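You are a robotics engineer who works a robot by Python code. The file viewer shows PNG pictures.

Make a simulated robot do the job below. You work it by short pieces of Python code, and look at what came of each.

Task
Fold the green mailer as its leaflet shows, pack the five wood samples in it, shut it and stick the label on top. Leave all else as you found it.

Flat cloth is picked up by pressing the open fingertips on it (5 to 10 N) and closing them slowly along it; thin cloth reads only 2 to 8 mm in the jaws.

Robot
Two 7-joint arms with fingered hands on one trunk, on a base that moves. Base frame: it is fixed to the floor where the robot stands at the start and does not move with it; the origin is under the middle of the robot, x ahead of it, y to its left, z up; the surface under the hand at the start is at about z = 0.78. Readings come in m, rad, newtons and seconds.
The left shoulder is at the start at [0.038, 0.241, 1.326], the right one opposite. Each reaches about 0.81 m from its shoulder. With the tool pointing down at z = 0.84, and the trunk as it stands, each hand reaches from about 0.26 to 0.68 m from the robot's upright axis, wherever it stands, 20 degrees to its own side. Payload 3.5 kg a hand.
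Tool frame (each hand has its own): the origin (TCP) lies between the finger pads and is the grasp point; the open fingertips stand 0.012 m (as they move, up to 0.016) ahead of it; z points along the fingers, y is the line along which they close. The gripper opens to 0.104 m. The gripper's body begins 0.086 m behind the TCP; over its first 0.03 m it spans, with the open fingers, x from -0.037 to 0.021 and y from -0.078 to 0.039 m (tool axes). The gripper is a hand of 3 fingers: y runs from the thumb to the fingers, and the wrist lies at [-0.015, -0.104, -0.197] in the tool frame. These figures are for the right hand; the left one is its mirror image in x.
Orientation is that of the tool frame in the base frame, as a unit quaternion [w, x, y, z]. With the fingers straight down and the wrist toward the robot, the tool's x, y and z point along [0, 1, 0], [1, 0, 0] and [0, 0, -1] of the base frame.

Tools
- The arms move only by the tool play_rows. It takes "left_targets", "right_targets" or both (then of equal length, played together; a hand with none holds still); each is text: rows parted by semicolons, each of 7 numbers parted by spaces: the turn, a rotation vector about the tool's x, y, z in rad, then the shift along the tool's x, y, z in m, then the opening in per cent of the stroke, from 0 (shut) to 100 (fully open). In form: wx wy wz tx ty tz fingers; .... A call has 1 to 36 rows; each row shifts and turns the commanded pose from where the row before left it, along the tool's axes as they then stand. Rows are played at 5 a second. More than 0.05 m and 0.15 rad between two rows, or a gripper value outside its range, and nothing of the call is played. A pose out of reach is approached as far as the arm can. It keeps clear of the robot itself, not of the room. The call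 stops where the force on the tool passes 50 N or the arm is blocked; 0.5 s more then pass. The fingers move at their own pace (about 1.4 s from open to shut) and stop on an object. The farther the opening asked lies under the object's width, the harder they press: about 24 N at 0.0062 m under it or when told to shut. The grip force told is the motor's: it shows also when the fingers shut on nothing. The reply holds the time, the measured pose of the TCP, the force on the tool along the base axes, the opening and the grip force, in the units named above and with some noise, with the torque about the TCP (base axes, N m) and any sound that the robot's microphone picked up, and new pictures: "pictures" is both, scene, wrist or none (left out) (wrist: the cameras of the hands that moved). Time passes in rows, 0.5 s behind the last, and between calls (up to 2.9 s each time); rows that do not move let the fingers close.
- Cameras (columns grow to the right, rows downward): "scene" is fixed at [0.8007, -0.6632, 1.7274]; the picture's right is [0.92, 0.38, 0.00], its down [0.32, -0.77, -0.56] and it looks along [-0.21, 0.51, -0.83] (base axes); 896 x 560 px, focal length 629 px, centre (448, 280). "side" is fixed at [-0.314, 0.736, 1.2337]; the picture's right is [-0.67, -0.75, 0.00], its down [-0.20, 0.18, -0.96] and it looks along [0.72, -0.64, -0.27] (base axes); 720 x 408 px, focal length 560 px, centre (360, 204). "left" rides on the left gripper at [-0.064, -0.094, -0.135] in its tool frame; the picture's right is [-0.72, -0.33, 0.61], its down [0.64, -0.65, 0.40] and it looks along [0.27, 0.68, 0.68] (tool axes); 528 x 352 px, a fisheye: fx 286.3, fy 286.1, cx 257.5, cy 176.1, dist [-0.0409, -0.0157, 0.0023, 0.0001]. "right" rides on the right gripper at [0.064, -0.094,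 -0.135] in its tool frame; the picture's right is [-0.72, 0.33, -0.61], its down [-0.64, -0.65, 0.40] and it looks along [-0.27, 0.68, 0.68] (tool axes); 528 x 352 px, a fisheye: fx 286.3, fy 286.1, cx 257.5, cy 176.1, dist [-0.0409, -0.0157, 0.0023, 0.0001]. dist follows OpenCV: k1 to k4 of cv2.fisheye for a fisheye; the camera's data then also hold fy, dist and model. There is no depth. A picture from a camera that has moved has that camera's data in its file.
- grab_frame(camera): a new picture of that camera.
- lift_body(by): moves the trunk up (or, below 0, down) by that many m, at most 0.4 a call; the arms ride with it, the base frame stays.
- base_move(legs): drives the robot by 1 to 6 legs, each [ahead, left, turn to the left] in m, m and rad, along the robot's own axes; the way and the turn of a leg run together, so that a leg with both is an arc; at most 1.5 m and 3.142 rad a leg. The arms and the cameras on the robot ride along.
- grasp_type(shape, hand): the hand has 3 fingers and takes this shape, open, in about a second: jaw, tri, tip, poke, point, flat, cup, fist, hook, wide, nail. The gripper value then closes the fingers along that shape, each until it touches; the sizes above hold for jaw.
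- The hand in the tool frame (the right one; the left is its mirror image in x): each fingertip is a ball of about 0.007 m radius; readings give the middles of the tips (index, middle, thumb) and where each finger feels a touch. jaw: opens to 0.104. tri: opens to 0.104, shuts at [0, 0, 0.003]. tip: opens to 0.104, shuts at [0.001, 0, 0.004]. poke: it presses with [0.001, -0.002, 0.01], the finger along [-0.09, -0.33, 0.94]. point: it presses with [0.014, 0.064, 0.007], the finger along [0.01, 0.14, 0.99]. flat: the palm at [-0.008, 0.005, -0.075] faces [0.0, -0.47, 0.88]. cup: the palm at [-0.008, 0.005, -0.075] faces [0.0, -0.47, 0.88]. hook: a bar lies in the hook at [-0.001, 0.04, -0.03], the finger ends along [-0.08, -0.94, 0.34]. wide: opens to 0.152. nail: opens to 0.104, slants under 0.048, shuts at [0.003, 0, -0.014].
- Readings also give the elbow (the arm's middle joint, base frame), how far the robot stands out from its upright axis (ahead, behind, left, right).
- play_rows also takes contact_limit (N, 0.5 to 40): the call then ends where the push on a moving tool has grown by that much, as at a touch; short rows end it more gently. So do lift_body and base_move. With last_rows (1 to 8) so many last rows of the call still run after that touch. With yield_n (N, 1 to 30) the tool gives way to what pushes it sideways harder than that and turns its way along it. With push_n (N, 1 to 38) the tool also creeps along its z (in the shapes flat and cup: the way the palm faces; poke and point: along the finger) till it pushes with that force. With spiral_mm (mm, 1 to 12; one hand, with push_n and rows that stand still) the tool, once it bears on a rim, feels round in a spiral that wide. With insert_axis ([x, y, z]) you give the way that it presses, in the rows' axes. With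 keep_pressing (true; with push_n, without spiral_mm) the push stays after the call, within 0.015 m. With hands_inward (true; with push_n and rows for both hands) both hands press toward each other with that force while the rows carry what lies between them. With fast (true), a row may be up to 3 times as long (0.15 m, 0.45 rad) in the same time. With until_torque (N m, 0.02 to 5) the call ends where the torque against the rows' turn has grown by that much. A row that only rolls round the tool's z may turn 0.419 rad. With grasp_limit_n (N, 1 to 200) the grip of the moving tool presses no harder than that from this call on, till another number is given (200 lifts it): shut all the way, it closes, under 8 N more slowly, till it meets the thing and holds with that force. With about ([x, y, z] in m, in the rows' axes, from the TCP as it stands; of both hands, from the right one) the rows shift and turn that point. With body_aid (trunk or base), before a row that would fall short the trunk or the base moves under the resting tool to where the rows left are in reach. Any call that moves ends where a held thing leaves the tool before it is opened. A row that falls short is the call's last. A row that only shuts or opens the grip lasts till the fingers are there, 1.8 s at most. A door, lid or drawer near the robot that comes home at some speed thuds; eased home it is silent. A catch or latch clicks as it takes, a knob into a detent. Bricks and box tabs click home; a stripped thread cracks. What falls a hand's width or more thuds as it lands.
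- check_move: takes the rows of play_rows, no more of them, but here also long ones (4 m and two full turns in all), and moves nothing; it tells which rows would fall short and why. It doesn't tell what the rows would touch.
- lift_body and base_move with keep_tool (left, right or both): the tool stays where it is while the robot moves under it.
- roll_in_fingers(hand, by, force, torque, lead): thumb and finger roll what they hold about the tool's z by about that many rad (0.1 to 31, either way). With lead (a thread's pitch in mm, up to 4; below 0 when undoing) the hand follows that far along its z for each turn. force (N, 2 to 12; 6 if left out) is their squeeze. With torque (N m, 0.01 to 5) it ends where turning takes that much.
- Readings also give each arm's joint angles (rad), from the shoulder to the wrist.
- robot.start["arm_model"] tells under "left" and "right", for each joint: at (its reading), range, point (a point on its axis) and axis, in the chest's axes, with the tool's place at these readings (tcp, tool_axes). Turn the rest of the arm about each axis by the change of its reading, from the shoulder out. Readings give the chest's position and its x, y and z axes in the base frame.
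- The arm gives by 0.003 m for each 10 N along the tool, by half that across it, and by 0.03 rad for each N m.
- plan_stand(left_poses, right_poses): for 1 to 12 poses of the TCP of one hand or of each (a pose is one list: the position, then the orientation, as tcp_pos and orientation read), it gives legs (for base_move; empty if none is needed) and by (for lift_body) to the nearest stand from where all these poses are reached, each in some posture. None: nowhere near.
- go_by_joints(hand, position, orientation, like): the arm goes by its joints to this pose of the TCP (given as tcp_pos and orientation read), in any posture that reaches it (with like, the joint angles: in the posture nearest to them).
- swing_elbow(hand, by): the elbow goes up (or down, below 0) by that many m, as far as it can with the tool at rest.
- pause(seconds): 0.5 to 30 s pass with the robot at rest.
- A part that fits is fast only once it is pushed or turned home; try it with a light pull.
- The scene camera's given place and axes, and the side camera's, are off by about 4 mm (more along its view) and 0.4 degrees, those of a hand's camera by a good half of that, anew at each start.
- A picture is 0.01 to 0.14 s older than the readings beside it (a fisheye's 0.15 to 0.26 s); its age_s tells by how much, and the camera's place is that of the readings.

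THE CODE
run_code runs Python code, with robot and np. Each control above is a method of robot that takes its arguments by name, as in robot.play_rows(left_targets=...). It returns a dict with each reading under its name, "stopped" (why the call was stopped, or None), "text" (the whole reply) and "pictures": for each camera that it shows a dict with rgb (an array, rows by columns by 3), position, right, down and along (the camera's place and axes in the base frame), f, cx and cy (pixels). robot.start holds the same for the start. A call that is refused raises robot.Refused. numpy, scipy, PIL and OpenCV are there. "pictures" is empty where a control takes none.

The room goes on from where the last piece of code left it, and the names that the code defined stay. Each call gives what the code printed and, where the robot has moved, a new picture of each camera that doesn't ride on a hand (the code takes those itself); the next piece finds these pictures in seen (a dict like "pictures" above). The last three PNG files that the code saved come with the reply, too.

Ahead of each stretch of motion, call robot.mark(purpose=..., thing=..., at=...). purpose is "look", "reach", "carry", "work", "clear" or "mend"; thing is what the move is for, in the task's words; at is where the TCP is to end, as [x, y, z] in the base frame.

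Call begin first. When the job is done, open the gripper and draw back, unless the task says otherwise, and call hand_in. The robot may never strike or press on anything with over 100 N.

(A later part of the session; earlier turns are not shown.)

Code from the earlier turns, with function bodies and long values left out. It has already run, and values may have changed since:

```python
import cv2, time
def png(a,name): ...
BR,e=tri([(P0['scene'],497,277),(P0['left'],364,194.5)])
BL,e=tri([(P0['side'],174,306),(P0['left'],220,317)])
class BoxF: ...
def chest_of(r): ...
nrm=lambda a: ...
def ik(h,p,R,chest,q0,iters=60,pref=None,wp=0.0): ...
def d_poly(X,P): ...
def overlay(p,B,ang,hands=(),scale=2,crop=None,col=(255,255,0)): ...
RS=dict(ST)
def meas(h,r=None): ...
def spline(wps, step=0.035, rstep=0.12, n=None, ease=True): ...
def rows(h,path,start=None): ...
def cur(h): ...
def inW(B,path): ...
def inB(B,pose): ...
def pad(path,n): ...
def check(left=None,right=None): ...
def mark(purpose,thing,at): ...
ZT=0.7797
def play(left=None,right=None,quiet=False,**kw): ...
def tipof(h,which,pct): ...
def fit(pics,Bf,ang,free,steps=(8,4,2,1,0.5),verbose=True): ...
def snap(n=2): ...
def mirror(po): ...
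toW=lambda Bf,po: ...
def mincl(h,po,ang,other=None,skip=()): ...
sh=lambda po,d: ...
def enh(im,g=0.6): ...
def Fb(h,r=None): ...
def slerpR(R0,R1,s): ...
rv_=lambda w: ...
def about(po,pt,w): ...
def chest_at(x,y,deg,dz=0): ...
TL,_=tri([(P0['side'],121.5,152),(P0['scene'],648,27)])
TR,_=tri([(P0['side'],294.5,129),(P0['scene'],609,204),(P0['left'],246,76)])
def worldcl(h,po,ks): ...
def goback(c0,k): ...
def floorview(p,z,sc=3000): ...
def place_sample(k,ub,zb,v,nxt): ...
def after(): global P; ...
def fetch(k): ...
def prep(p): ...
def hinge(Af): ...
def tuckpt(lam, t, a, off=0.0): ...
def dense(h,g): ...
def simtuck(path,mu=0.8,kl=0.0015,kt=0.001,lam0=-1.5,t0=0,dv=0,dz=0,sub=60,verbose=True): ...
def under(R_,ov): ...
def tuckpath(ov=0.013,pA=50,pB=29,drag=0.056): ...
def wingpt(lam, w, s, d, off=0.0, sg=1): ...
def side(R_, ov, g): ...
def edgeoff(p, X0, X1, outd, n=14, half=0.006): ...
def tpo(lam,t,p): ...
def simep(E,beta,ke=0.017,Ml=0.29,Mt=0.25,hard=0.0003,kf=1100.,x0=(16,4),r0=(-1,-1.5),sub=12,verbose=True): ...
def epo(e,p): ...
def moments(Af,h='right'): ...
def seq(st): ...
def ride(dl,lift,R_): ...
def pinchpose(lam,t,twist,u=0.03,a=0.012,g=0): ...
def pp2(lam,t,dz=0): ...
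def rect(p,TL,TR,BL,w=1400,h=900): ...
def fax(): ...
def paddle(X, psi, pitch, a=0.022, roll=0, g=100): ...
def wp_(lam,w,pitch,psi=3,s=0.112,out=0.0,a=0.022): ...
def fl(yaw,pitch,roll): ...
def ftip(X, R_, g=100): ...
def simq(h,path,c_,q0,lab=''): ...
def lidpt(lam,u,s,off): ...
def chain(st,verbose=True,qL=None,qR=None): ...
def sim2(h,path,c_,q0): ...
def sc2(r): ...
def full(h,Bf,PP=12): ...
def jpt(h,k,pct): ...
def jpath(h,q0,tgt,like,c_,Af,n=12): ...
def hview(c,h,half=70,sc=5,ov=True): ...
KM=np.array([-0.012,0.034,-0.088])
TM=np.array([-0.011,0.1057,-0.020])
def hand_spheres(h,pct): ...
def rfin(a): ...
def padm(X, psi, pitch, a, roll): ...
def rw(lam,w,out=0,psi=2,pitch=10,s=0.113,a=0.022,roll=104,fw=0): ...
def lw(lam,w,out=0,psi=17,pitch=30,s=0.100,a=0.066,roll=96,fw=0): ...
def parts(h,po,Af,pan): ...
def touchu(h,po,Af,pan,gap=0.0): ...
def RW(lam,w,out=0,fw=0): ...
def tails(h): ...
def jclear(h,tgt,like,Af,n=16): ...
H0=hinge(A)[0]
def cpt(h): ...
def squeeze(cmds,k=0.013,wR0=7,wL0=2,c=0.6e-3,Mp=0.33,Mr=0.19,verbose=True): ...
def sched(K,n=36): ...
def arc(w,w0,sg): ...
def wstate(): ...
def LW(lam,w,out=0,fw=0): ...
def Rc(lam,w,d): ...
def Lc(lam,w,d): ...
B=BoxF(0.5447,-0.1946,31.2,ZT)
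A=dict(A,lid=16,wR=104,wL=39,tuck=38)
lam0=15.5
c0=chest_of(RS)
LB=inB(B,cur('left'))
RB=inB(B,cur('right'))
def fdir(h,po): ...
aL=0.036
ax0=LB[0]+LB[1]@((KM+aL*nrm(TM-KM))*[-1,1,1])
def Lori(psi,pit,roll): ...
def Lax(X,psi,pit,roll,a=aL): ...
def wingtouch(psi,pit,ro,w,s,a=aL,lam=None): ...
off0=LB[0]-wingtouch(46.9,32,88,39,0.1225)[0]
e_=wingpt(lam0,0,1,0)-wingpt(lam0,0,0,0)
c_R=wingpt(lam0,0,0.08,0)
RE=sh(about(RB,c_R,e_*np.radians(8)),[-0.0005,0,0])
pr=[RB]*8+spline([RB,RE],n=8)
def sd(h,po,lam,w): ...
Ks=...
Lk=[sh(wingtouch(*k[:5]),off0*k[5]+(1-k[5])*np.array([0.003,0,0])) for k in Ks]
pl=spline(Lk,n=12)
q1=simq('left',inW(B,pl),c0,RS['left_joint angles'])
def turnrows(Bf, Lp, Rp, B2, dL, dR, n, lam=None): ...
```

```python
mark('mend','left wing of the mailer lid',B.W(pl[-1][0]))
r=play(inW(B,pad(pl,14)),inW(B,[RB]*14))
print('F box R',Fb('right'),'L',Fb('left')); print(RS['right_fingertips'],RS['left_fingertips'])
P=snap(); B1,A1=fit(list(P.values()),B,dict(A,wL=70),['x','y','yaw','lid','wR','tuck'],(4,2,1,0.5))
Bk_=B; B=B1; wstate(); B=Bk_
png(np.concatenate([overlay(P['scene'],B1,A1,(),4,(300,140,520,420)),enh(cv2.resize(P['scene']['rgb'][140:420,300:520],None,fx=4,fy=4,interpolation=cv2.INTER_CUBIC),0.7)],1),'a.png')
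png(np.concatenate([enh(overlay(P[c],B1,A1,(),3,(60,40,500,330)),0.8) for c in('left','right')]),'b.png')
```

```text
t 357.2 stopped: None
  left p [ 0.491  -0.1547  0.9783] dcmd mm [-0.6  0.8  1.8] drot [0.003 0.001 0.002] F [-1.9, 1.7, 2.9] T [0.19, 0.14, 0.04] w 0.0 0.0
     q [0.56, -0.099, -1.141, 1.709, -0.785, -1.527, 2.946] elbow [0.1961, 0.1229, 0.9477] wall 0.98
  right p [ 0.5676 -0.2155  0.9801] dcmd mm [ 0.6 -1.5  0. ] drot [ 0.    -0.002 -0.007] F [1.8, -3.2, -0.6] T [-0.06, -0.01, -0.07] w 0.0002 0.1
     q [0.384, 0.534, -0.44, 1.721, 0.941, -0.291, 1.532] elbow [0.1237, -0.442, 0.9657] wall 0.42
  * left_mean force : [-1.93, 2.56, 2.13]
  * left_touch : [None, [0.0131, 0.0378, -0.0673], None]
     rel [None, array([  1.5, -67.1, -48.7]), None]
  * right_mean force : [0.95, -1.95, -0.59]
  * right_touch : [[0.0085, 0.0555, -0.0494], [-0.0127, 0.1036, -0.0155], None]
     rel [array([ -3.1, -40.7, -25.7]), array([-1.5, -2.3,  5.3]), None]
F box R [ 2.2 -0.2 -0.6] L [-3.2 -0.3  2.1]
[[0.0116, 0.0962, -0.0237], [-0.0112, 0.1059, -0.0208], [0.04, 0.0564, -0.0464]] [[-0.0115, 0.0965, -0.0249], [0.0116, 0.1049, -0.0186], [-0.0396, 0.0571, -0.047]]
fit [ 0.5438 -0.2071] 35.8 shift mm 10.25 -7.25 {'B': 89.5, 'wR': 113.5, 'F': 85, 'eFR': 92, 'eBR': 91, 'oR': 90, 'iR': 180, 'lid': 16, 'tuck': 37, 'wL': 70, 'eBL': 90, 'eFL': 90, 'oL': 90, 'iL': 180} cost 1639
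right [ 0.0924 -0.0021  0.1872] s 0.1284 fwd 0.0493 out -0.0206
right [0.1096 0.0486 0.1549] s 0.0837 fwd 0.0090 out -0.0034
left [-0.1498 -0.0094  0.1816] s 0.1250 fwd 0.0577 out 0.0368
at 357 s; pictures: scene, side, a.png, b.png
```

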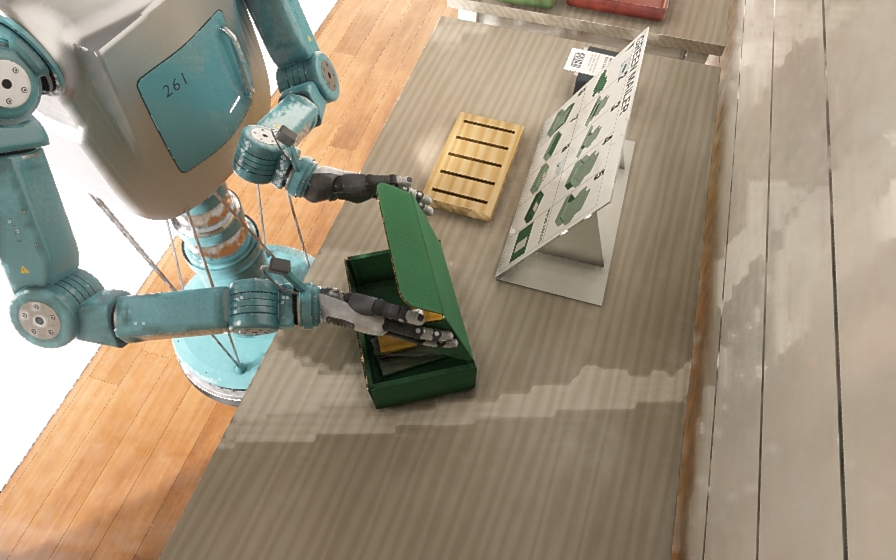

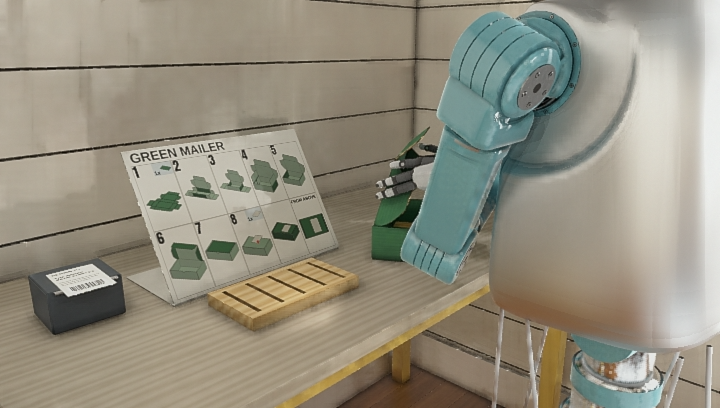

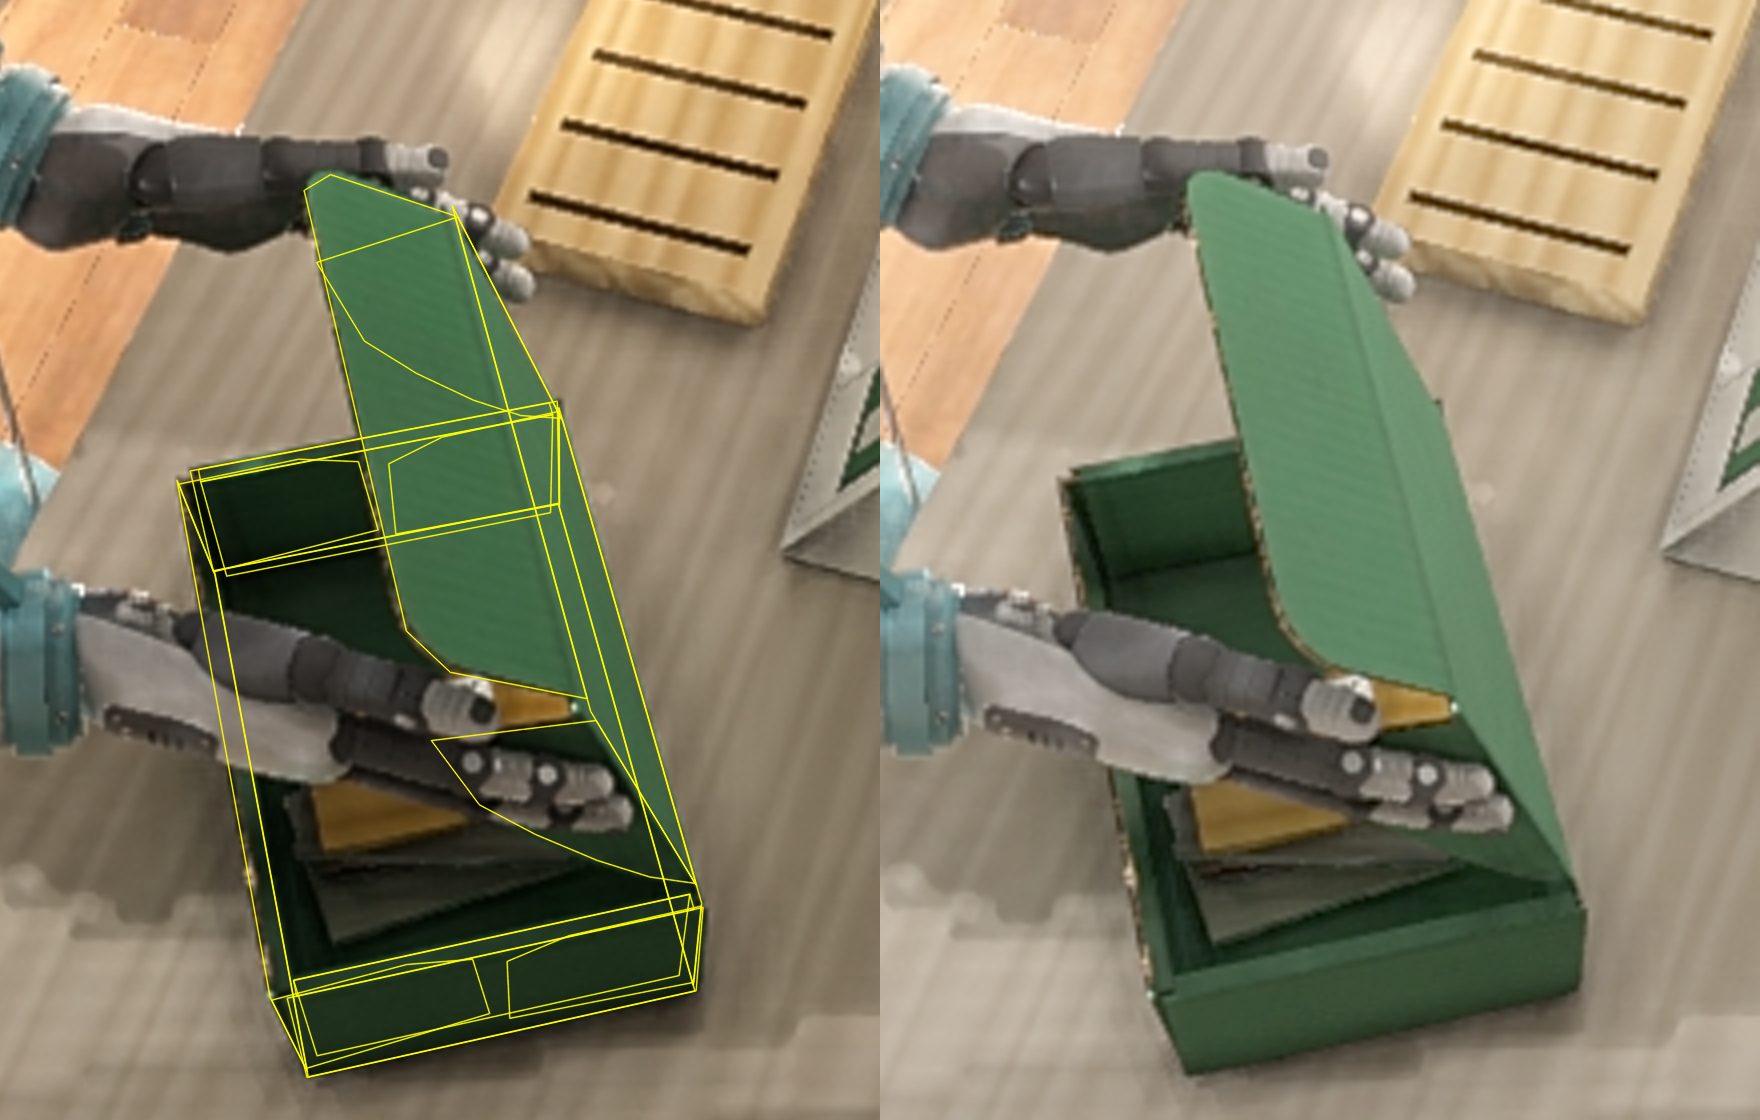

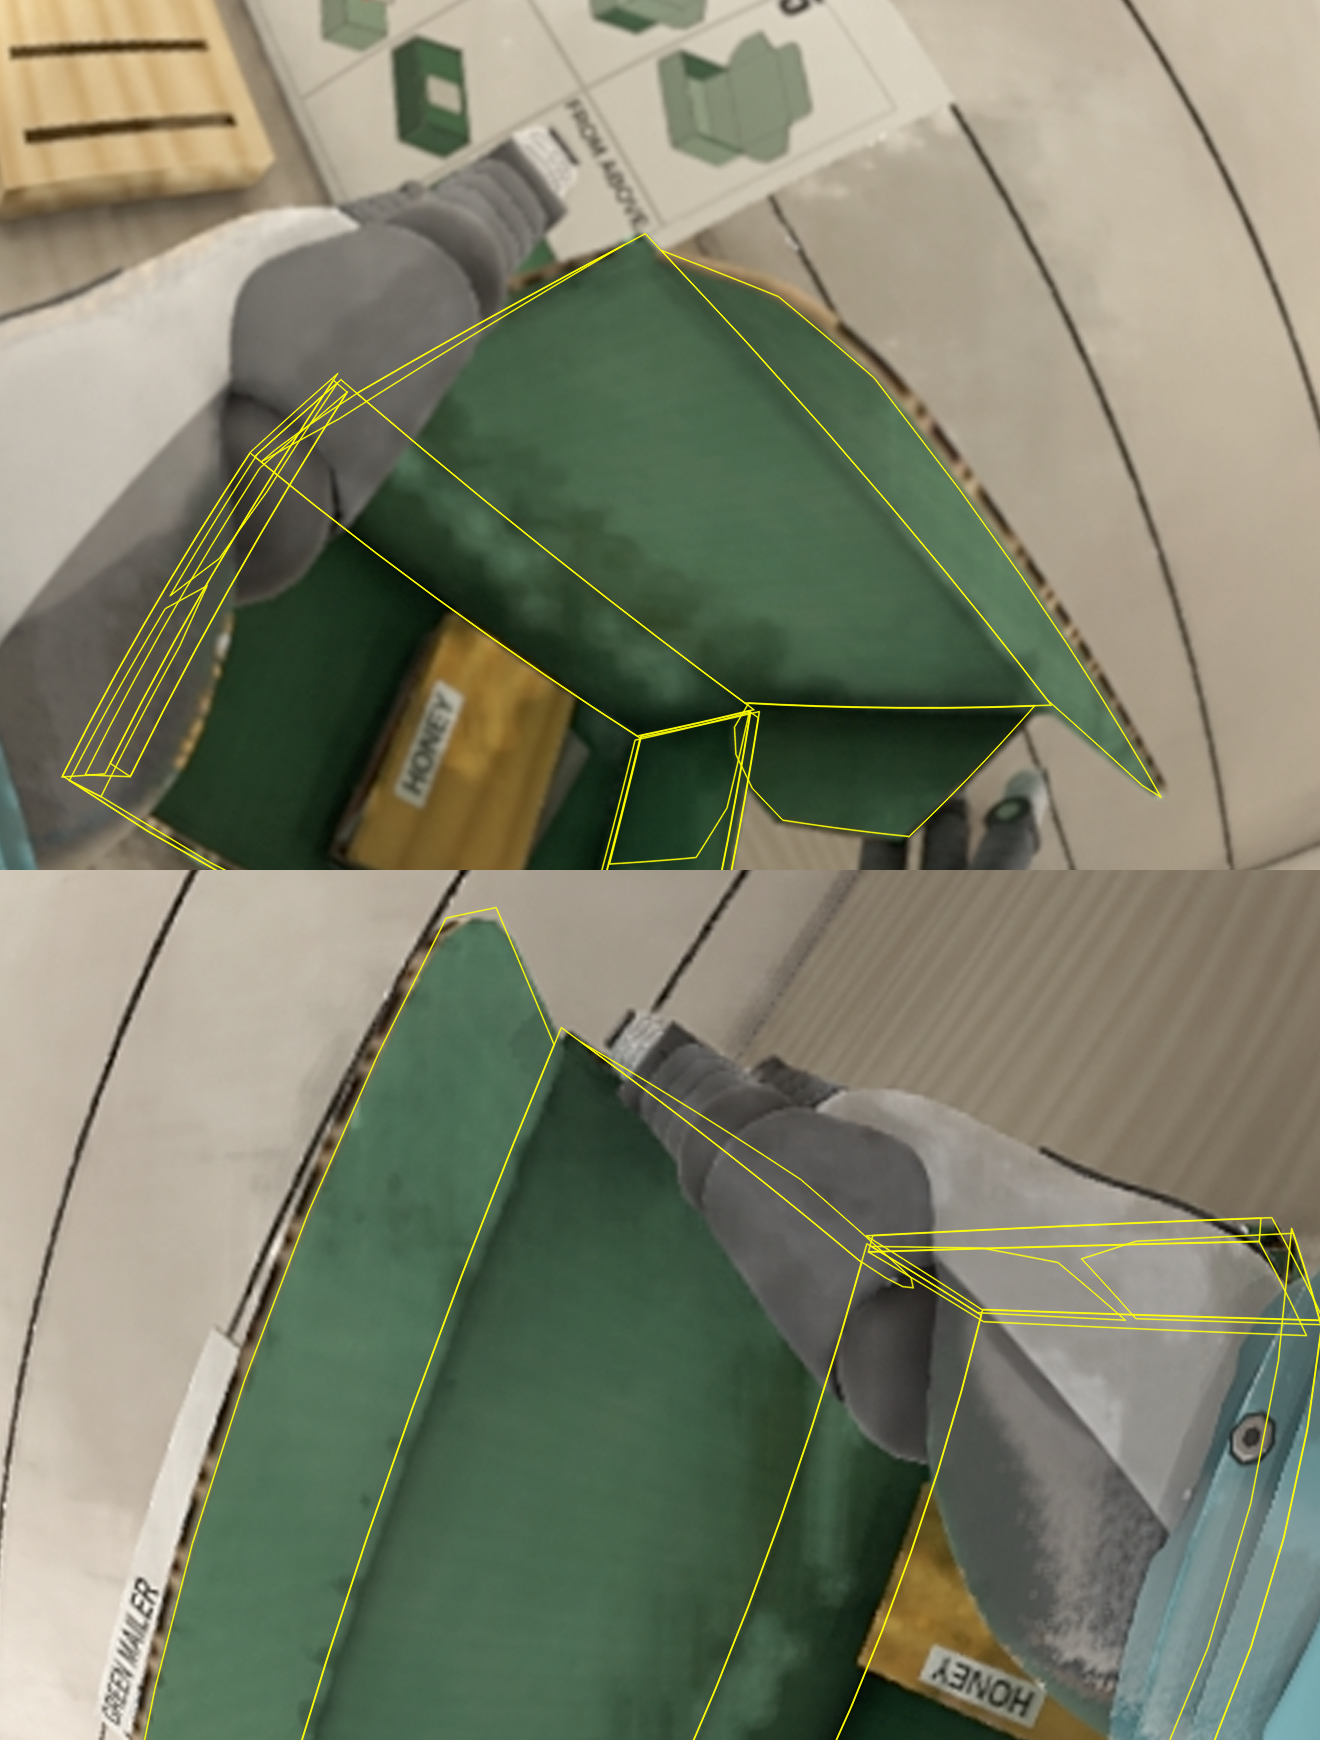

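```python
B=B1; A=dict(A1,wL=57,wR=112); lam0=15.5; c0=chest_of(RS)
LB=inB(B,cur('left')); RB=inB(B,cur('right')); Lm=inB(B,(*meas('left'),100)); Rm=inB(B,(*meas('right'),100))
print(fdir('left',LB),fdir('right',RB))
print(parts('left',Lm,A,'wL'),sd('left',Lm,lam0,57)); print(parts('right',Rm,A,'wR'),sd('right',Rm,lam0,112))
for w in(62,66,68,70):
    po=sh(Lm,wingpt(lam0,w,0,0.067,0,-1)-wingpt(lam0,57,0,0.067,0,-1)); print(w,parts('left',po,dict(A,wL=w),'wL'),sd('left',po,lam0,w))
```

```text
(np.float64(22.6), np.float64(22.0)) (np.float64(16.2), np.float64(10.0))
mid1 0 mid2 4 mid3 7 idx 6 th 13 palm 12 mid s 0.075 d 0.005 idx s 0.099 d 0.001
mid1 -3 mid2 -3 mid3 -3 idx -2 th 12 palm 24 mid s 0.085 d 0.010 idx s 0.110 d 0.011
62 mid1 0 mid2 2 mid3 3 idx 4 th 9 palm 12 mid s 0.075 d 0.004 idx s 0.099 d -0.001
66 mid1 -0 mid2 0 mid3 0 idx 2 th 5 palm 12 mid s 0.075 d 0.003 idx s 0.099 d -0.002
68 mid1 -1 mid2 -1 mid3 -1 idx 1 th 4 palm 12 mid s 0.075 d 0.003 idx s 0.099 d -0.002
70 mid1 -2 mid2 -3 mid3 -3 idx -0 th 3 palm 12 mid s 0.075 d 0.002 idx s 0.099 d -0.002
at 357 s; pictures: none, as the robot has not moved
```

```python
def rollf(h,po,deg):  # roll about the middle finger, thumb side outward
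    sg=1 if h=='right' else -1; k=po[0]+po[1]@(KM*[sg,1,1]); f=po[1]@nrm((TM-KM)*[sg,1,1]); return about(po,k,f*np.radians(deg)*sg)
e_=wingpt(lam0,0,1,0)-wingpt(lam0,0,0,0); dfl=wingpt(lam0,66,0,0.067,0,-1)-wingpt(lam0,57,0,0.067,0,-1)
def turnpath(tgt,n=15):
    oL=[];oR=[]; Bt=BoxF(*tgt,ZT)
    for i in range(1,n+1):
        x=i/n; t=np.clip((i-1)/(n-1),0,1); t=t-0.5*np.sin(2*np.pi*t)/(2*np.pi); o=B.o+(Bt.o-B.o)*t; Bk=BoxF(o[0],o[1],B.deg+(Bt.deg-B.deg)*t,ZT)
        f1=min(1,i/3); pre=np.clip((i-1)/3,0,1)
        L_=about(rollf('left',sh(LB,dfl*f1),6*t),wingpt(lam0,0,0.08,0,0,-1),e_*np.radians(25*t)); L_=sh(L_,[0.003*pre,0,0])
        R_=about(RB,wingpt(lam0,0,0.08,0),e_*np.radians(18*(1-(1-t)**1.6))); R_=sh(R_,[-0.002*pre,0,0])
        oL.append(toW(Bk,L_)); oR.append(toW(Bk,R_))
    return Bt,oL,oR
def lower(h,po,lamA,lamB,kp,dro,n,s=0.08):
    # carry the lid from lamA to lamB by the fingertip; the hand takes up kp of the lid's turn and rolls outward by dro
    sg=1 if h=='right' else -1; tip=po[0]+po[1]@(TM*[sg,1,1]); Hh=np.array([0,H0[0],H0[1]]); out=[]
    for t in np.linspace(0,1,n+1)[1:]:
        t=t-0.4*np.sin(2*np.pi*t)/(2*np.pi); d=np.radians(lamB-lamA)*t; t2=Hh+rv_(np.array([d,0,0]))@(tip-Hh)
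        out.append(sh(about(rollf(h,po,dro*t),tip,[kp*d,0,0]),t2-tip))
    return out
for tgt in [(0.52,-0.19,4),(0.515,-0.16,2),(0.525,-0.175,8)]:
    Bt,oL,oR=turnpath(tgt); Le,Re=inB(Bt,oL[-1]),inB(Bt,oR[-1]); Af=dict(A,wL=91,wR=94)
    print(tgt,fdir('left',Le),fdir('right',Re),parts('left',Le,Af,'wL'),'|',parts('right',Re,Af,'wR'))
    qL=simq('left',oL,c0,RS['left_joint angles']); qR=simq('right',oR,c0,RS['right_joint angles'])
    lL=lower('left',Le,lam0,48,0.45,10,8); lR=lower('right',Re,lam0,48,0.15,12,8)
    simq('left',inW(Bt,lL),c0,qL); simq('right',inW(Bt,lR),c0,qR)
    print('   ',robot.check_move(left_targets=rows('left',oL+inW(Bt,lL)),right_targets=rows('right',oR+inW(Bt,lR)))['text'].split('\n')[0])
for i in(3,5,7):
    t=(i+1)/8; t=t-0.4*np.sin(2*np.pi*t)/(2*np.pi); Af=dict(A,wL=91,wR=94,lid=16+32.5*t)
    print(round(Af['lid']),parts('left',lL[i],Af,'wL'),mincl('left',lL[i],Af,lR[i],skip=('wL',)),'|',parts('right',lR[i],Af,'wR'),mincl('right',lR[i],Af,skip=('wR',)))
```

```text
(0.52, -0.19, 4) (np.float64(1.1), np.float64(20.7)) (np.float64(-0.3), np.float64(9.3)) mid1 -4 mid2 -4 mid3 -4 idx 1 th 6 palm 10 | mid1 -6 mid2 -7 mid3 -7 idx -6 th 12 palm 23
    n 15 err 0.000 marg 0.01 body 0.01 wall 0.97 dq 0.04 |q6| 1.18 [ 0.49 -0.05 -0.95  1.73 -0.74 -1.18  2.99] elb z 0.94
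    n 15 err 0.000 marg 0.48 body 0.06 wall 0.42 dq 0.06 |q6| 0.29 [ 0.02  0.16 -0.13  2.03  0.38 -0.47  1.58] elb z 0.91
    n 8 err 0.027 marg 0.01 body -0.10 wall 0.92 dq 0.21 |q6| 0.38 [-0.1  -0.39 -0.52  1.76 -1.33 -0.38  2.99] elb z 0.94
    n 8 err 0.000 marg 0.48 body 0.06 wall 0.52 dq 0.06 |q6| 0.15 [-0.13  0.22 -0.16  1.99  0.53 -0.15  1.63] elb z 0.92
    left hand would fall short: row 18, 19, 20, 21, 22, 23 (row 18: the arm would meet the robot's body; short by 0.005 m and 0.035 rad; another posture of the arm reaches the last pose; with body_aid the robot looks for a place from which the rows are in reach)
(0.515, -0.16, 2) (np.float64(1.1), np.float64(20.7)) (np.float64(-0.3), np.float64(9.3)) mid1 -4 mid2 -4 mid3 -4 idx 1 th 6 palm 10 | mid1 -6 mid2 -7 mid3 -7 idx -6 th 12 palm 23
    n 15 err 0.000 marg 0.01 body 0.01 wall 0.97 dq 0.04 |q6| 1.19 [ 0.5   0.08 -0.96  1.85 -0.65 -1.19  2.99] elb z 0.94
    n 15 err 0.000 marg 0.42 body 0.02 wall 0.42 dq 0.08 |q6| 0.29 [-0.02  0.02 -0.16  2.05  0.23 -0.49  1.57] elb z 0.91
    n 8 err 0.014 marg 0.01 body -0.10 wall 0.93 dq 0.26 |q6| 0.25 [-0.16 -0.39 -0.44  1.81 -1.33 -0.25  2.99] elb z 0.94
    n 8 err 0.000 marg 0.42 body 0.02 wall 0.57 dq 0.06 |q6| 0.17 [-0.17  0.07 -0.18  2.01  0.37 -0.17  1.63] elb z 0.92
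    left hand would fall short: row 20, 21, 22, 23 (row 20: the arm would meet the robot's body; short by 0.01 m and 0.052 rad; another posture of the arm reaches the last pose; with body_aid the robot looks for a place from which the rows are in reach)
(0.525, -0.175, 8) (np.float64(1.1), np.float64(20.7)) (np.float64(-0.3), np.float64(9.3)) mid1 -4 mid2 -4 mid3 -4 idx 1 th 6 palm 10 | mid1 -6 mid2 -7 mid3 -7 idx -6 th 12 palm 23
    n 15 err 0.000 marg 0.01 body 0.00 wall 0.97 dq 0.04 |q6| 1.21 [ 0.45 -0.08 -0.91  1.74 -0.81 -1.21  2.99] elb z 0.94
    n 15 err 0.000 marg 0.53 body 0.08 wall 0.42 dq 0.06 |q6| 0.29 [ 0.07  0.22 -0.19  1.99  0.45 -0.46  1.57] elb z 0.92
    n 8 err 0.034 marg 0.01 body -0.10 wall 0.92 dq 0.28 |q6| 0.45 [-0.1  -0.39 -0.53  1.78 -1.35 -0.45  2.99] elb z 0.94
    n 8 err 0.000 marg 0.52 body 0.08 wall 0.50 dq 0.06 |q6| 0.14 [-0.07  0.3  -0.22  1.95  0.61 -0.14  1.62] elb z 0.92
    left hand would fall short: row 18, 19, 20, 21, 22, 23 (row 18: the arm would meet the robot's body; short by 0.008 m and 0.052 rad; another posture of the arm reaches the last pose; with body_aid the robot looks for a place from which the rows are in reach)
32 mid1 -5 mid2 -4 mid3 -4 idx 3 th 9 palm 10 mid3-lid -3 th2-tuck 10 mid3-bL 51 | mid1 -7 mid2 -7 mid3 -7 idx -4 th 10 palm 21 idx3-lid -2 th3-tuck 6 palm-iR 57
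42 mid1 -5 mid2 -4 mid3 -4 idx 4 th 11 palm 13 mid3-lid -3 th1-tuck 2 mid3-bL 43 | mid1 -7 mid2 -7 mid3 -7 idx -3 th 8 palm 24 idx3-lid -2 th2-tuck -1 palm-F 45
48 mid1 -5 mid2 -4 mid3 -4 idx 4 th 12 palm 15 th1-tuck -4 mid3-lid -3 palm-oL 36 | mid1 -7 mid2 -7 mid3 -7 idx -2 th 7 palm 27 th1-tuck -5 idx3-lid -2 palm-F 37
at 357 s; pictures: scene, side
```

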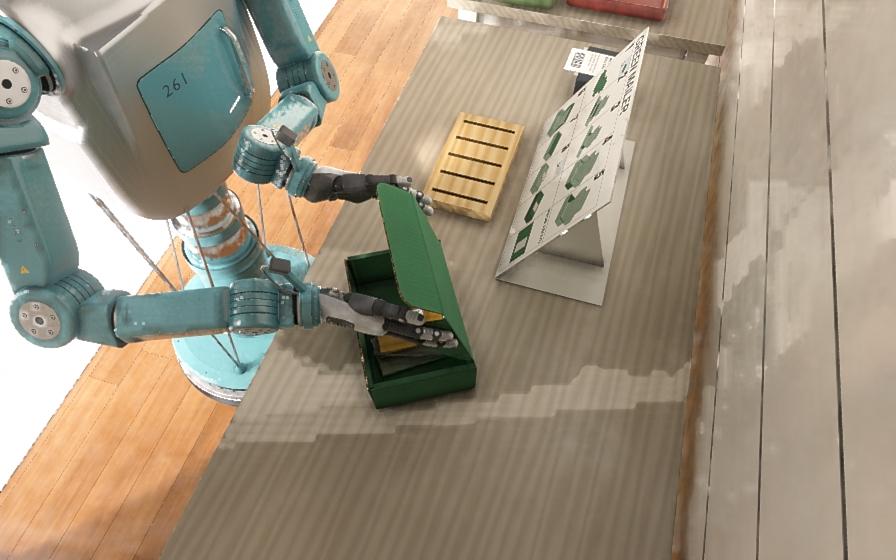

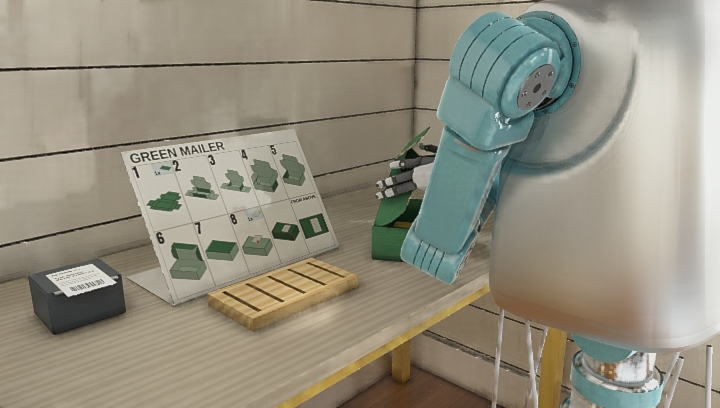

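```python
def repost(h,po,q,cA,cB,n=5):
    for t in np.linspace(0,1,n+1)[1:]:
        c_=(cA[0]+(cB[0]-cA[0])*t,slerpR(cA[1],cB[1],t)); q=ik(h,po[0],po[1],c_,q,40)[0]
    return q
bx,by_,bth=-0.0121,-0.0578,-3.15
for tgt in [(0.515,-0.17,2),(0.51,-0.15,-6)]:
    Bt,oL,oR=turnpath(tgt); Le,Re=inB(Bt,oL[-1]),inB(Bt,oR[-1])
    qL0,rL=sim2('left',oL,c0,RS['left_joint angles']); qR0,rR=sim2('right',oR,c0,RS['right_joint angles']); print(tgt,rL[:3].round(2),rR[:3].round(2))
    for st in [(bx,by_,bth,0),(bx,by_,bth,-0.06),(bx,by_,bth,-0.11),(-0.05,-0.15,bth,0),(-0.05,-0.15,bth,-0.06),(-0.08,-0.17,0,-0.03)]:
        c_=chest_at(*st); qL=repost('left',oL[-1],qL0,c0,c_); qR=repost('right',oR[-1],qR0,c0,c_)
        out=[]
        for kp,dro in((0.45,6),(0.2,0)):
            q,r_=sim2('left',inW(Bt,lower('left',Le,lam0,44,kp,dro,8)),c_,qL); out.append('%s q7 %.2f'%(r_[[0,1,2,6]].round(2),q[6]))
        q,r_=sim2('right',inW(Bt,lower('right',Re,lam0,44,0.25,12,8)),c_,qR)
        print('  ',st,*out,'| R',r_[[0,1,2,3,5,6]].round(2))
```

```text
(0.515, -0.17, 2) [0.   0.01 0.01] [0.   0.45 0.03]
   (-0.0121, -0.0578, -3.15, 0) [ 0.    0.01 -0.1   0.92] q7 2.99 [ 0.    0.01 -0.03  0.92] q7 2.99 | R [0.   0.43 0.03 0.55 0.1  0.91]
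   (-0.0121, -0.0578, -3.15, -0.06) [ 0.    0.01 -0.06  0.86] q7 2.99 [0.   0.03 0.01 0.87] q7 2.97 | R [0.   0.29 0.02 0.57 0.34 0.85]
   (-0.0121, -0.0578, -3.15, -0.11) [ 0.    0.01 -0.    0.82] q7 2.99 [0.   0.15 0.02 0.83] q7 2.85 | R [0.   0.18 0.01 0.58 0.55 0.8 ]
   (-0.05, -0.15, -3.15, 0) [ 0.    0.01 -0.02  0.91] q7 2.99 [0.   0.01 0.04 0.92] q7 2.99 | R [ 0.    0.14 -0.06  0.54  0.1   0.92]
   (-0.05, -0.15, -3.15, -0.06) [0.   0.01 0.03 0.86] q7 2.99 [0.   0.06 0.06 0.88] q7 2.94 | R [ 0.    0.1  -0.07  0.56  0.31  0.86]
   (-0.08, -0.17, 0, -0.03) [0.   0.01 0.03 0.89] q7 2.99 [0.   0.01 0.08 0.91] q7 2.99 | R [ 0.    0.07 -0.07  0.55  0.19  0.89]
(0.51, -0.15, -6) [0.   0.01 0.01] [ 0.    0.18 -0.04]
   (-0.0121, -0.0578, -3.15, 0) [ 0.    0.01 -0.04  0.91] q7 2.99 [0.   0.01 0.02 0.92] q7 2.99 | R [ 0.    0.16 -0.05  0.64  0.06  0.92]
   (-0.0121, -0.0578, -3.15, -0.06) [0.   0.01 0.   0.86] q7 2.99 [0.   0.02 0.04 0.88] q7 2.99 | R [ 0.    0.1  -0.06  0.66  0.28  0.87]
   (-0.0121, -0.0578, -3.15, -0.11) [0.   0.01 0.03 0.83] q7 2.99 [0.   0.11 0.05 0.85] q7 2.89 | R [ 0.    0.05 -0.08  0.67  0.47  0.82]
   (-0.05, -0.15, -3.15, 0) [0.   0.01 0.05 0.92] q7 2.99 [0.   0.01 0.08 0.94] q7 2.99 | R [ 0.    0.01 -0.1   0.6   0.05  0.94]
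   (-0.05, -0.15, -3.15, -0.06) [0.   0.01 0.07 0.87] q7 2.99 [0.   0.01 0.09 0.91] q7 2.99 | R [ 0.    0.01 -0.1   0.6   0.22  0.88]
   (-0.08, -0.17, 0, -0.03) [0.   0.01 0.08 0.9 ] q7 2.99 [0.   0.01 0.12 0.93] q7 2.99 | R [ 0.    0.01 -0.1   0.59  0.18  0.91]
at 357 s; pictures: none, as the robot has not moved
```

```python
for tgt in [(0.515,-0.165,-1),(0.512,-0.155,-4)]:
  Bt,oL,oR=turnpath(tgt); Le,Re=inB(Bt,oL[-1]),inB(Bt,oR[-1])
  qR=sim2('right',oR,c0,RS['right_joint angles'])[0]; qL=sim2('left',oL,c0,RS['left_joint angles'])[0]
  for kp,dro in((0.15,0),(0.3,0),(0.45,0),(0.3,5)):
    lL=lower('left',Le,lam0,42,kp,dro,8); lR=lower('right',Re,lam0,42,0.25,12,8)
    print(tgt,kp,dro,sim2('left',inW(Bt,lL),c0,qL)[1][:3].round(2),sim2('right',inW(Bt,lR),c0,qR)[1][:3].round(2),robot.check_move(left_targets=rows('left',oL+inW(Bt,lL)),right_targets=rows('right',oR+inW(Bt,lR)))['text'].split('\n')[0][:130])
    if tgt[2]==-1:
      for lam in(34,38,42):
        Af=dict(A,wL=91,wR=94,lid=lam+0.5,tuck=38); x=(lam-lam0)/(42-lam0); L_=lower('left',Le,lam0,lam,kp,dro*x,2)[-1]; R_=lower('right',Re,lam0,lam,0.25,12*x,2)[-1]
        print('      ',lam,parts('left',L_,Af,'wL'),'| tuck:',parts('left',L_,Af,'tuck').split('idx')[1],'| R',parts('right',R_,Af,'tuck').split('idx')[1])
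```

```text
(0.515, -0.165, -1) 0.15 0 [ 0.    0.01 -0.  ] [0.   0.35 0.01] every row is in reach
       34 mid1 -5 mid2 -4 mid3 -4 idx 0 th 4 palm 14 | tuck:  22 th -3 palm 13 | R  30 th 7 palm 43
       38 mid1 -5 mid2 -4 mid3 -4 idx 0 th 5 palm 16 | tuck:  17 th -9 palm 5 | R  29 th 6 palm 37
       42 mid1 -5 mid2 -4 mid3 -4 idx 0 th 6 palm 18 | tuck:  12 th -15 palm -1 | R  27 th 3 palm 31
(0.515, -0.165, -1) 0.3 0 [ 0.    0.01 -0.03] [0.   0.35 0.01] every row is in reach
       34 mid1 -5 mid2 -4 mid3 -4 idx 1 th 4 palm 12 | tuck:  26 th 2 palm 19 | R  30 th 7 palm 43
       38 mid1 -5 mid2 -4 mid3 -4 idx 0 th 4 palm 14 | tuck:  22 th -3 palm 13 | R  29 th 6 palm 37
       42 mid1 -5 mid2 -4 mid3 -4 idx 0 th 5 palm 15 | tuck:  18 th -8 palm 6 | R  27 th 3 palm 31
(0.515, -0.165, -1) 0.45 0 [ 0.    0.01 -0.06] [0.   0.35 0.01] left hand would fall short: row 23 (row 23: the arm would meet the robot's body; short by 0.004 m and 0.017 rad; another posture o
       34 mid1 -5 mid2 -4 mid3 -4 idx 1 th 5 palm 10 | tuck:  28 th 5 palm 26 | R  30 th 7 palm 43
       38 mid1 -5 mid2 -4 mid3 -4 idx 1 th 4 palm 11 | tuck:  26 th 3 palm 20 | R  29 th 6 palm 37
       42 mid1 -5 mid2 -4 mid3 -4 idx 1 th 4 palm 13 | tuck:  24 th -1 palm 15 | R  27 th 3 palm 31
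(0.515, -0.165, -1) 0.3 5 [ 0.    0.01 -0.05] [0.   0.35 0.01] every row is in reach
       34 mid1 -5 mid2 -4 mid3 -4 idx 2 th 7 palm 12 | tuck:  27 th 3 palm 19 | R  30 th 7 palm 43
       38 mid1 -5 mid2 -4 mid3 -4 idx 2 th 8 palm 14 | tuck:  23 th -2 palm 13 | R  29 th 6 palm 37
       42 mid1 -5 mid2 -4 mid3 -4 idx 2 th 8 palm 16 | tuck:  19 th -7 palm 7 | R  27 th 3 palm 31
(0.512, -0.155, -4) 0.15 0 [0.   0.01 0.01] [ 0.    0.25 -0.02] every row is in reach
(0.512, -0.155, -4) 0.3 0 [ 0.    0.01 -0.  ] [ 0.    0.25 -0.02] every row is in reach
(0.512, -0.155, -4) 0.45 0 [ 0.    0.01 -0.03] [ 0.    0.25 -0.02] every row is in reach
(0.512, -0.155, -4) 0.3 5 [ 0.    0.01 -0.02] [ 0.    0.25 -0.02] every row is in reach
at 357 s; pictures: scene, side
```

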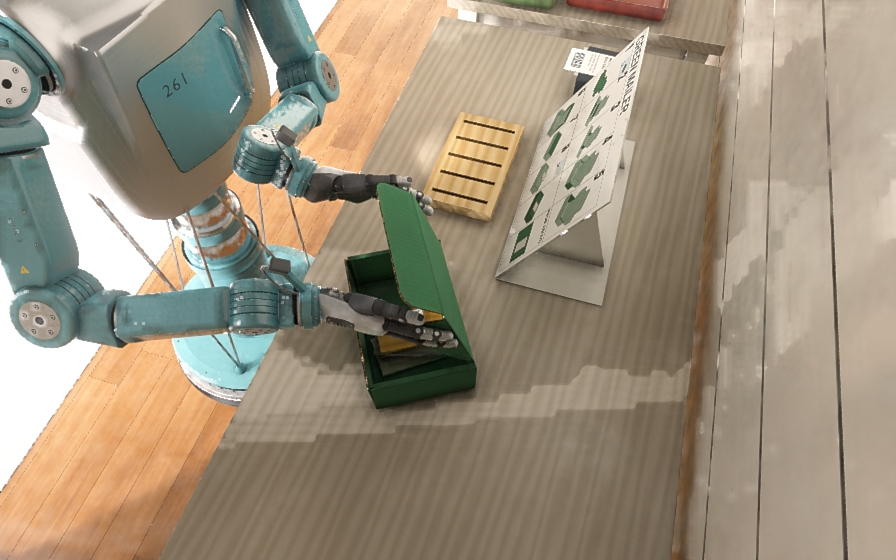

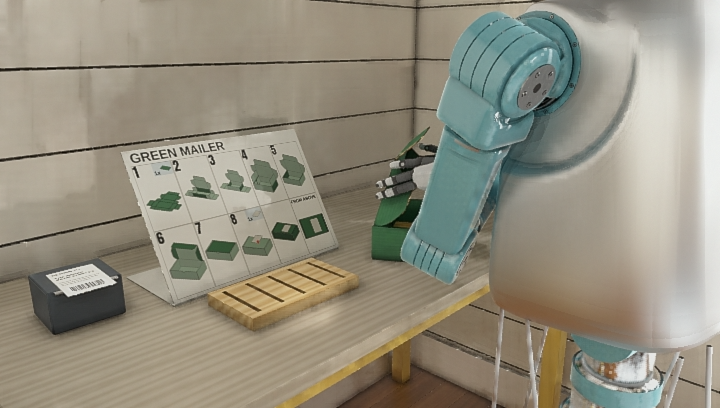

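```python
def turnpath(tgt,n=17):
    oL=[];oR=[];Bs=[]; Bt=BoxF(*tgt,ZT)
    for i in range(1,n+1):
        t=np.clip((i-1)/(n-1),0,1); t=t-0.5*np.sin(2*np.pi*t)/(2*np.pi); tt=1-(1-t)**1.6; o=B.o+(Bt.o-B.o)*tt; Bk=BoxF(o[0],o[1],B.deg+(Bt.deg-B.deg)*t,ZT)
        f1=min(1,i/3); pre=np.clip((i-1)/3,0,1); tl=np.interp(t,[0,0.6,0.75,1],[0,0.85,1,1]); tr=np.interp(t,[0,0.4,0.55,1],[0,0.88,1,1])
        L_=about(rollf('left',sh(LB,dfl*f1),6*t),wingpt(lam0,0,0.08,0,0,-1),e_*np.radians(25.5*tl)); L_=sh(L_,[0.0025*pre,0.001*pre,0.0025*f1])
        R_=about(RB,wingpt(lam0,0,0.08,0),e_*np.radians(17.5*tr)); R_=sh(R_,[-0.002*pre,0.001*pre,0])
        oL.append(toW(Bk,L_)); oR.append(toW(Bk,R_)); Bs.append(Bk)
    return Bt,oL,oR,Bs
Bt,oL,oR,Bs=turnpath((0.506,-0.157,-4)); Le,Re=inB(Bt,oL[-1]),inB(Bt,oR[-1])
def leafgap(Bk):
    X=Bk.W(np.array([[u,0.082,0.0] for u in np.linspace(-0.124,0.124,25)]+[[-0.124,v,0] for v in np.linspace(-0.08,0.08,9)])); X[:,2]=0.79; return d_poly(X,np.array([TL,TR,BR,BL])).min()
print([round(leafgap(b),3) for b in Bs[::2]]); print([worldcl('left',po,[]) for po in oL[::4]])
print(fdir('left',Le),fdir('right',Re))
qL=simq('left',oL,c0,RS['left_joint angles']); qR=simq('right',oR,c0,RS['right_joint angles'])
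lL=lower('left',Le,lam0,42,0.45,0,8); lR=lower('right',Re,lam0,42,0.25,12,8)
print(robot.check_move(left_targets=rows('left',oL+inW(Bt,lL)),right_targets=rows('right',oR+inW(Bt,lR)))['text'].split('\n')[0])
print(max(np.linalg.norm(oL[i+1][0]-oL[i][0]) for i in range(16)),max(np.linalg.norm(oR[i+1][0]-oR[i][0]) for i in range(16)))
```

```text
[np.float64(0.087), np.float64(0.084), np.float64(0.079), np.float64(0.074), np.float64(0.067), np.float64(0.06), np.float64(0.052), np.float64(0.045), np.float64(0.041)]
['mid3-leaflet 164', 'mid3-leaflet 156', 'mid3-leaflet 143', 'mid3-leaflet 127', 'mid3-leaflet 118']
(np.float64(0.7), np.float64(20.7)) (np.float64(0.2), np.float64(9.3))
    n 17 err 0.000 marg 0.01 body 0.01 wall 0.97 dq 0.05 |q6| 1.11 [ 0.5   0.15 -0.95  1.91 -0.54 -1.11  2.94] elb z 0.94
    n 17 err 0.000 marg 0.23 body -0.03 wall 0.42 dq 0.12 |q6| 0.29 [-0.1  -0.17 -0.14  2.09  0.06 -0.46  1.54] elb z 0.92
every row is in reach
0.006663853582872552 0.009049436408218812
at 357 s; pictures: scene, side
```

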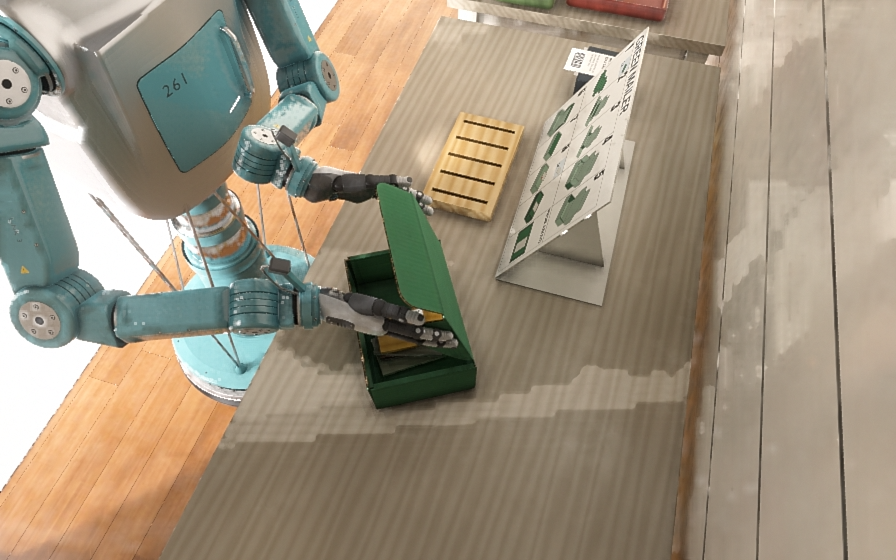

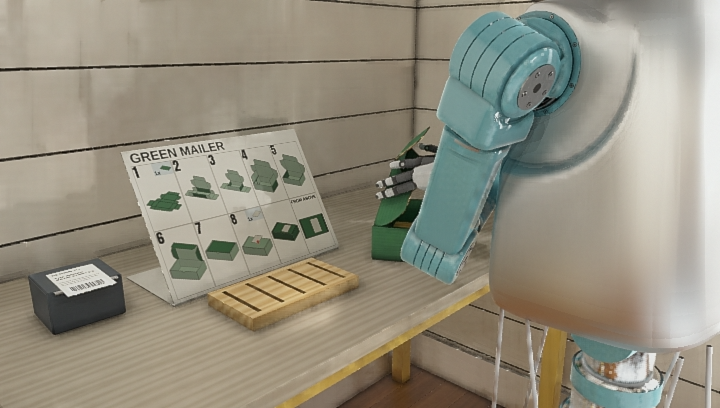

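```python
mark('mend','green mailer, turned back square while its left wing folds',oL[-1][0])
r=play(oL[:8],oR[:8])
Bn=Bs[7]; print('want',Bn.o,Bn.deg)
P=snap(); B1,A1=fit(list(P.values()),Bn,dict(A,wL=78,wR=97),['x','y','yaw','lid','wR','tuck'],(8,4,2,1,0.5))
Bk_=B; B=B1; print('F box R',Fb('right'),'L',Fb('left')); wstate(); 
for h,w in(('left',78),('right',A1['wR'])): print(sd(h,inB(B,(*meas(h),100)),A1['lid']-0.5,w))
B=Bk_
png(np.concatenate([overlay(P['scene'],B1,A1,(),4,(300,140,520,420)),enh(cv2.resize(P['scene']['rgb'][140:420,300:520],None,fx=4,fy=4,interpolation=cv2.INTER_CUBIC),0.7)],1),'a.png')
```

```text
t 359.4 stopped: None
  left p [ 0.5047 -0.1348  0.9859] dcmd mm [-1.2 -1.2  1. ] drot [0.002 0.005 0.004] F [-1.7, 0.8, 1.9] T [0.12, 0.1, 0.08] w 0.0 0.1
     q [0.532, -0.024, -1.08, 1.777, -0.77, -1.419, 3.0] elbow [0.197, 0.1476, 0.9438] wall 1.00
  right p [ 0.525  -0.2087  0.9734] dcmd mm [-0.  -0.7 -0.2] drot [ 0.001  0.003 -0.005] F [0.9, -1.2, -0.3] T [-0.01, -0.03, 0.0] w 0.0002 0.0
     q [0.201, 0.48, -0.328, 1.888, 0.756, -0.349, 1.545] elbow [0.081, -0.4287, 0.9435] wall 0.44
  * right_touch : [[0.0109, 0.0935, -0.0205], [-0.0117, 0.1024, -0.0151], None]
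     rel [array([-1.1, -3.4,  4.4]), array([-1.1, -4.4,  5.5]), None]
want [ 0.5224 -0.1787  0.7797] 19.59952860201551
fit [ 0.5489 -0.1995] 37.2 shift mm 28.5 18.0 {'B': 89.5, 'wR': 119.5, 'F': 85, 'eFR': 92, 'eBR': 91, 'oR': 90, 'iR': 180, 'lid': 16, 'tuck': 33, 'wL': 78, 'eBL': 90, 'eFL': 90, 'oL': 90, 'iL': 180} cost 2004
F box R [ 1.5 -0.  -0.3] L [-1.7 -0.9  1.9]
right [ 0.0853 -0.0019  0.1791] s 0.1205 fwd 0.0512 out -0.0277
right [0.085  0.0049 0.1552] s 0.0957 fwd 0.0510 out -0.0280
mid s 0.071 d -0.019 idx s 0.094 d -0.024
mid s 0.096 d 0.058 idx s 0.121 d 0.059
at 359 s; pictures: scene, side, a.png
```

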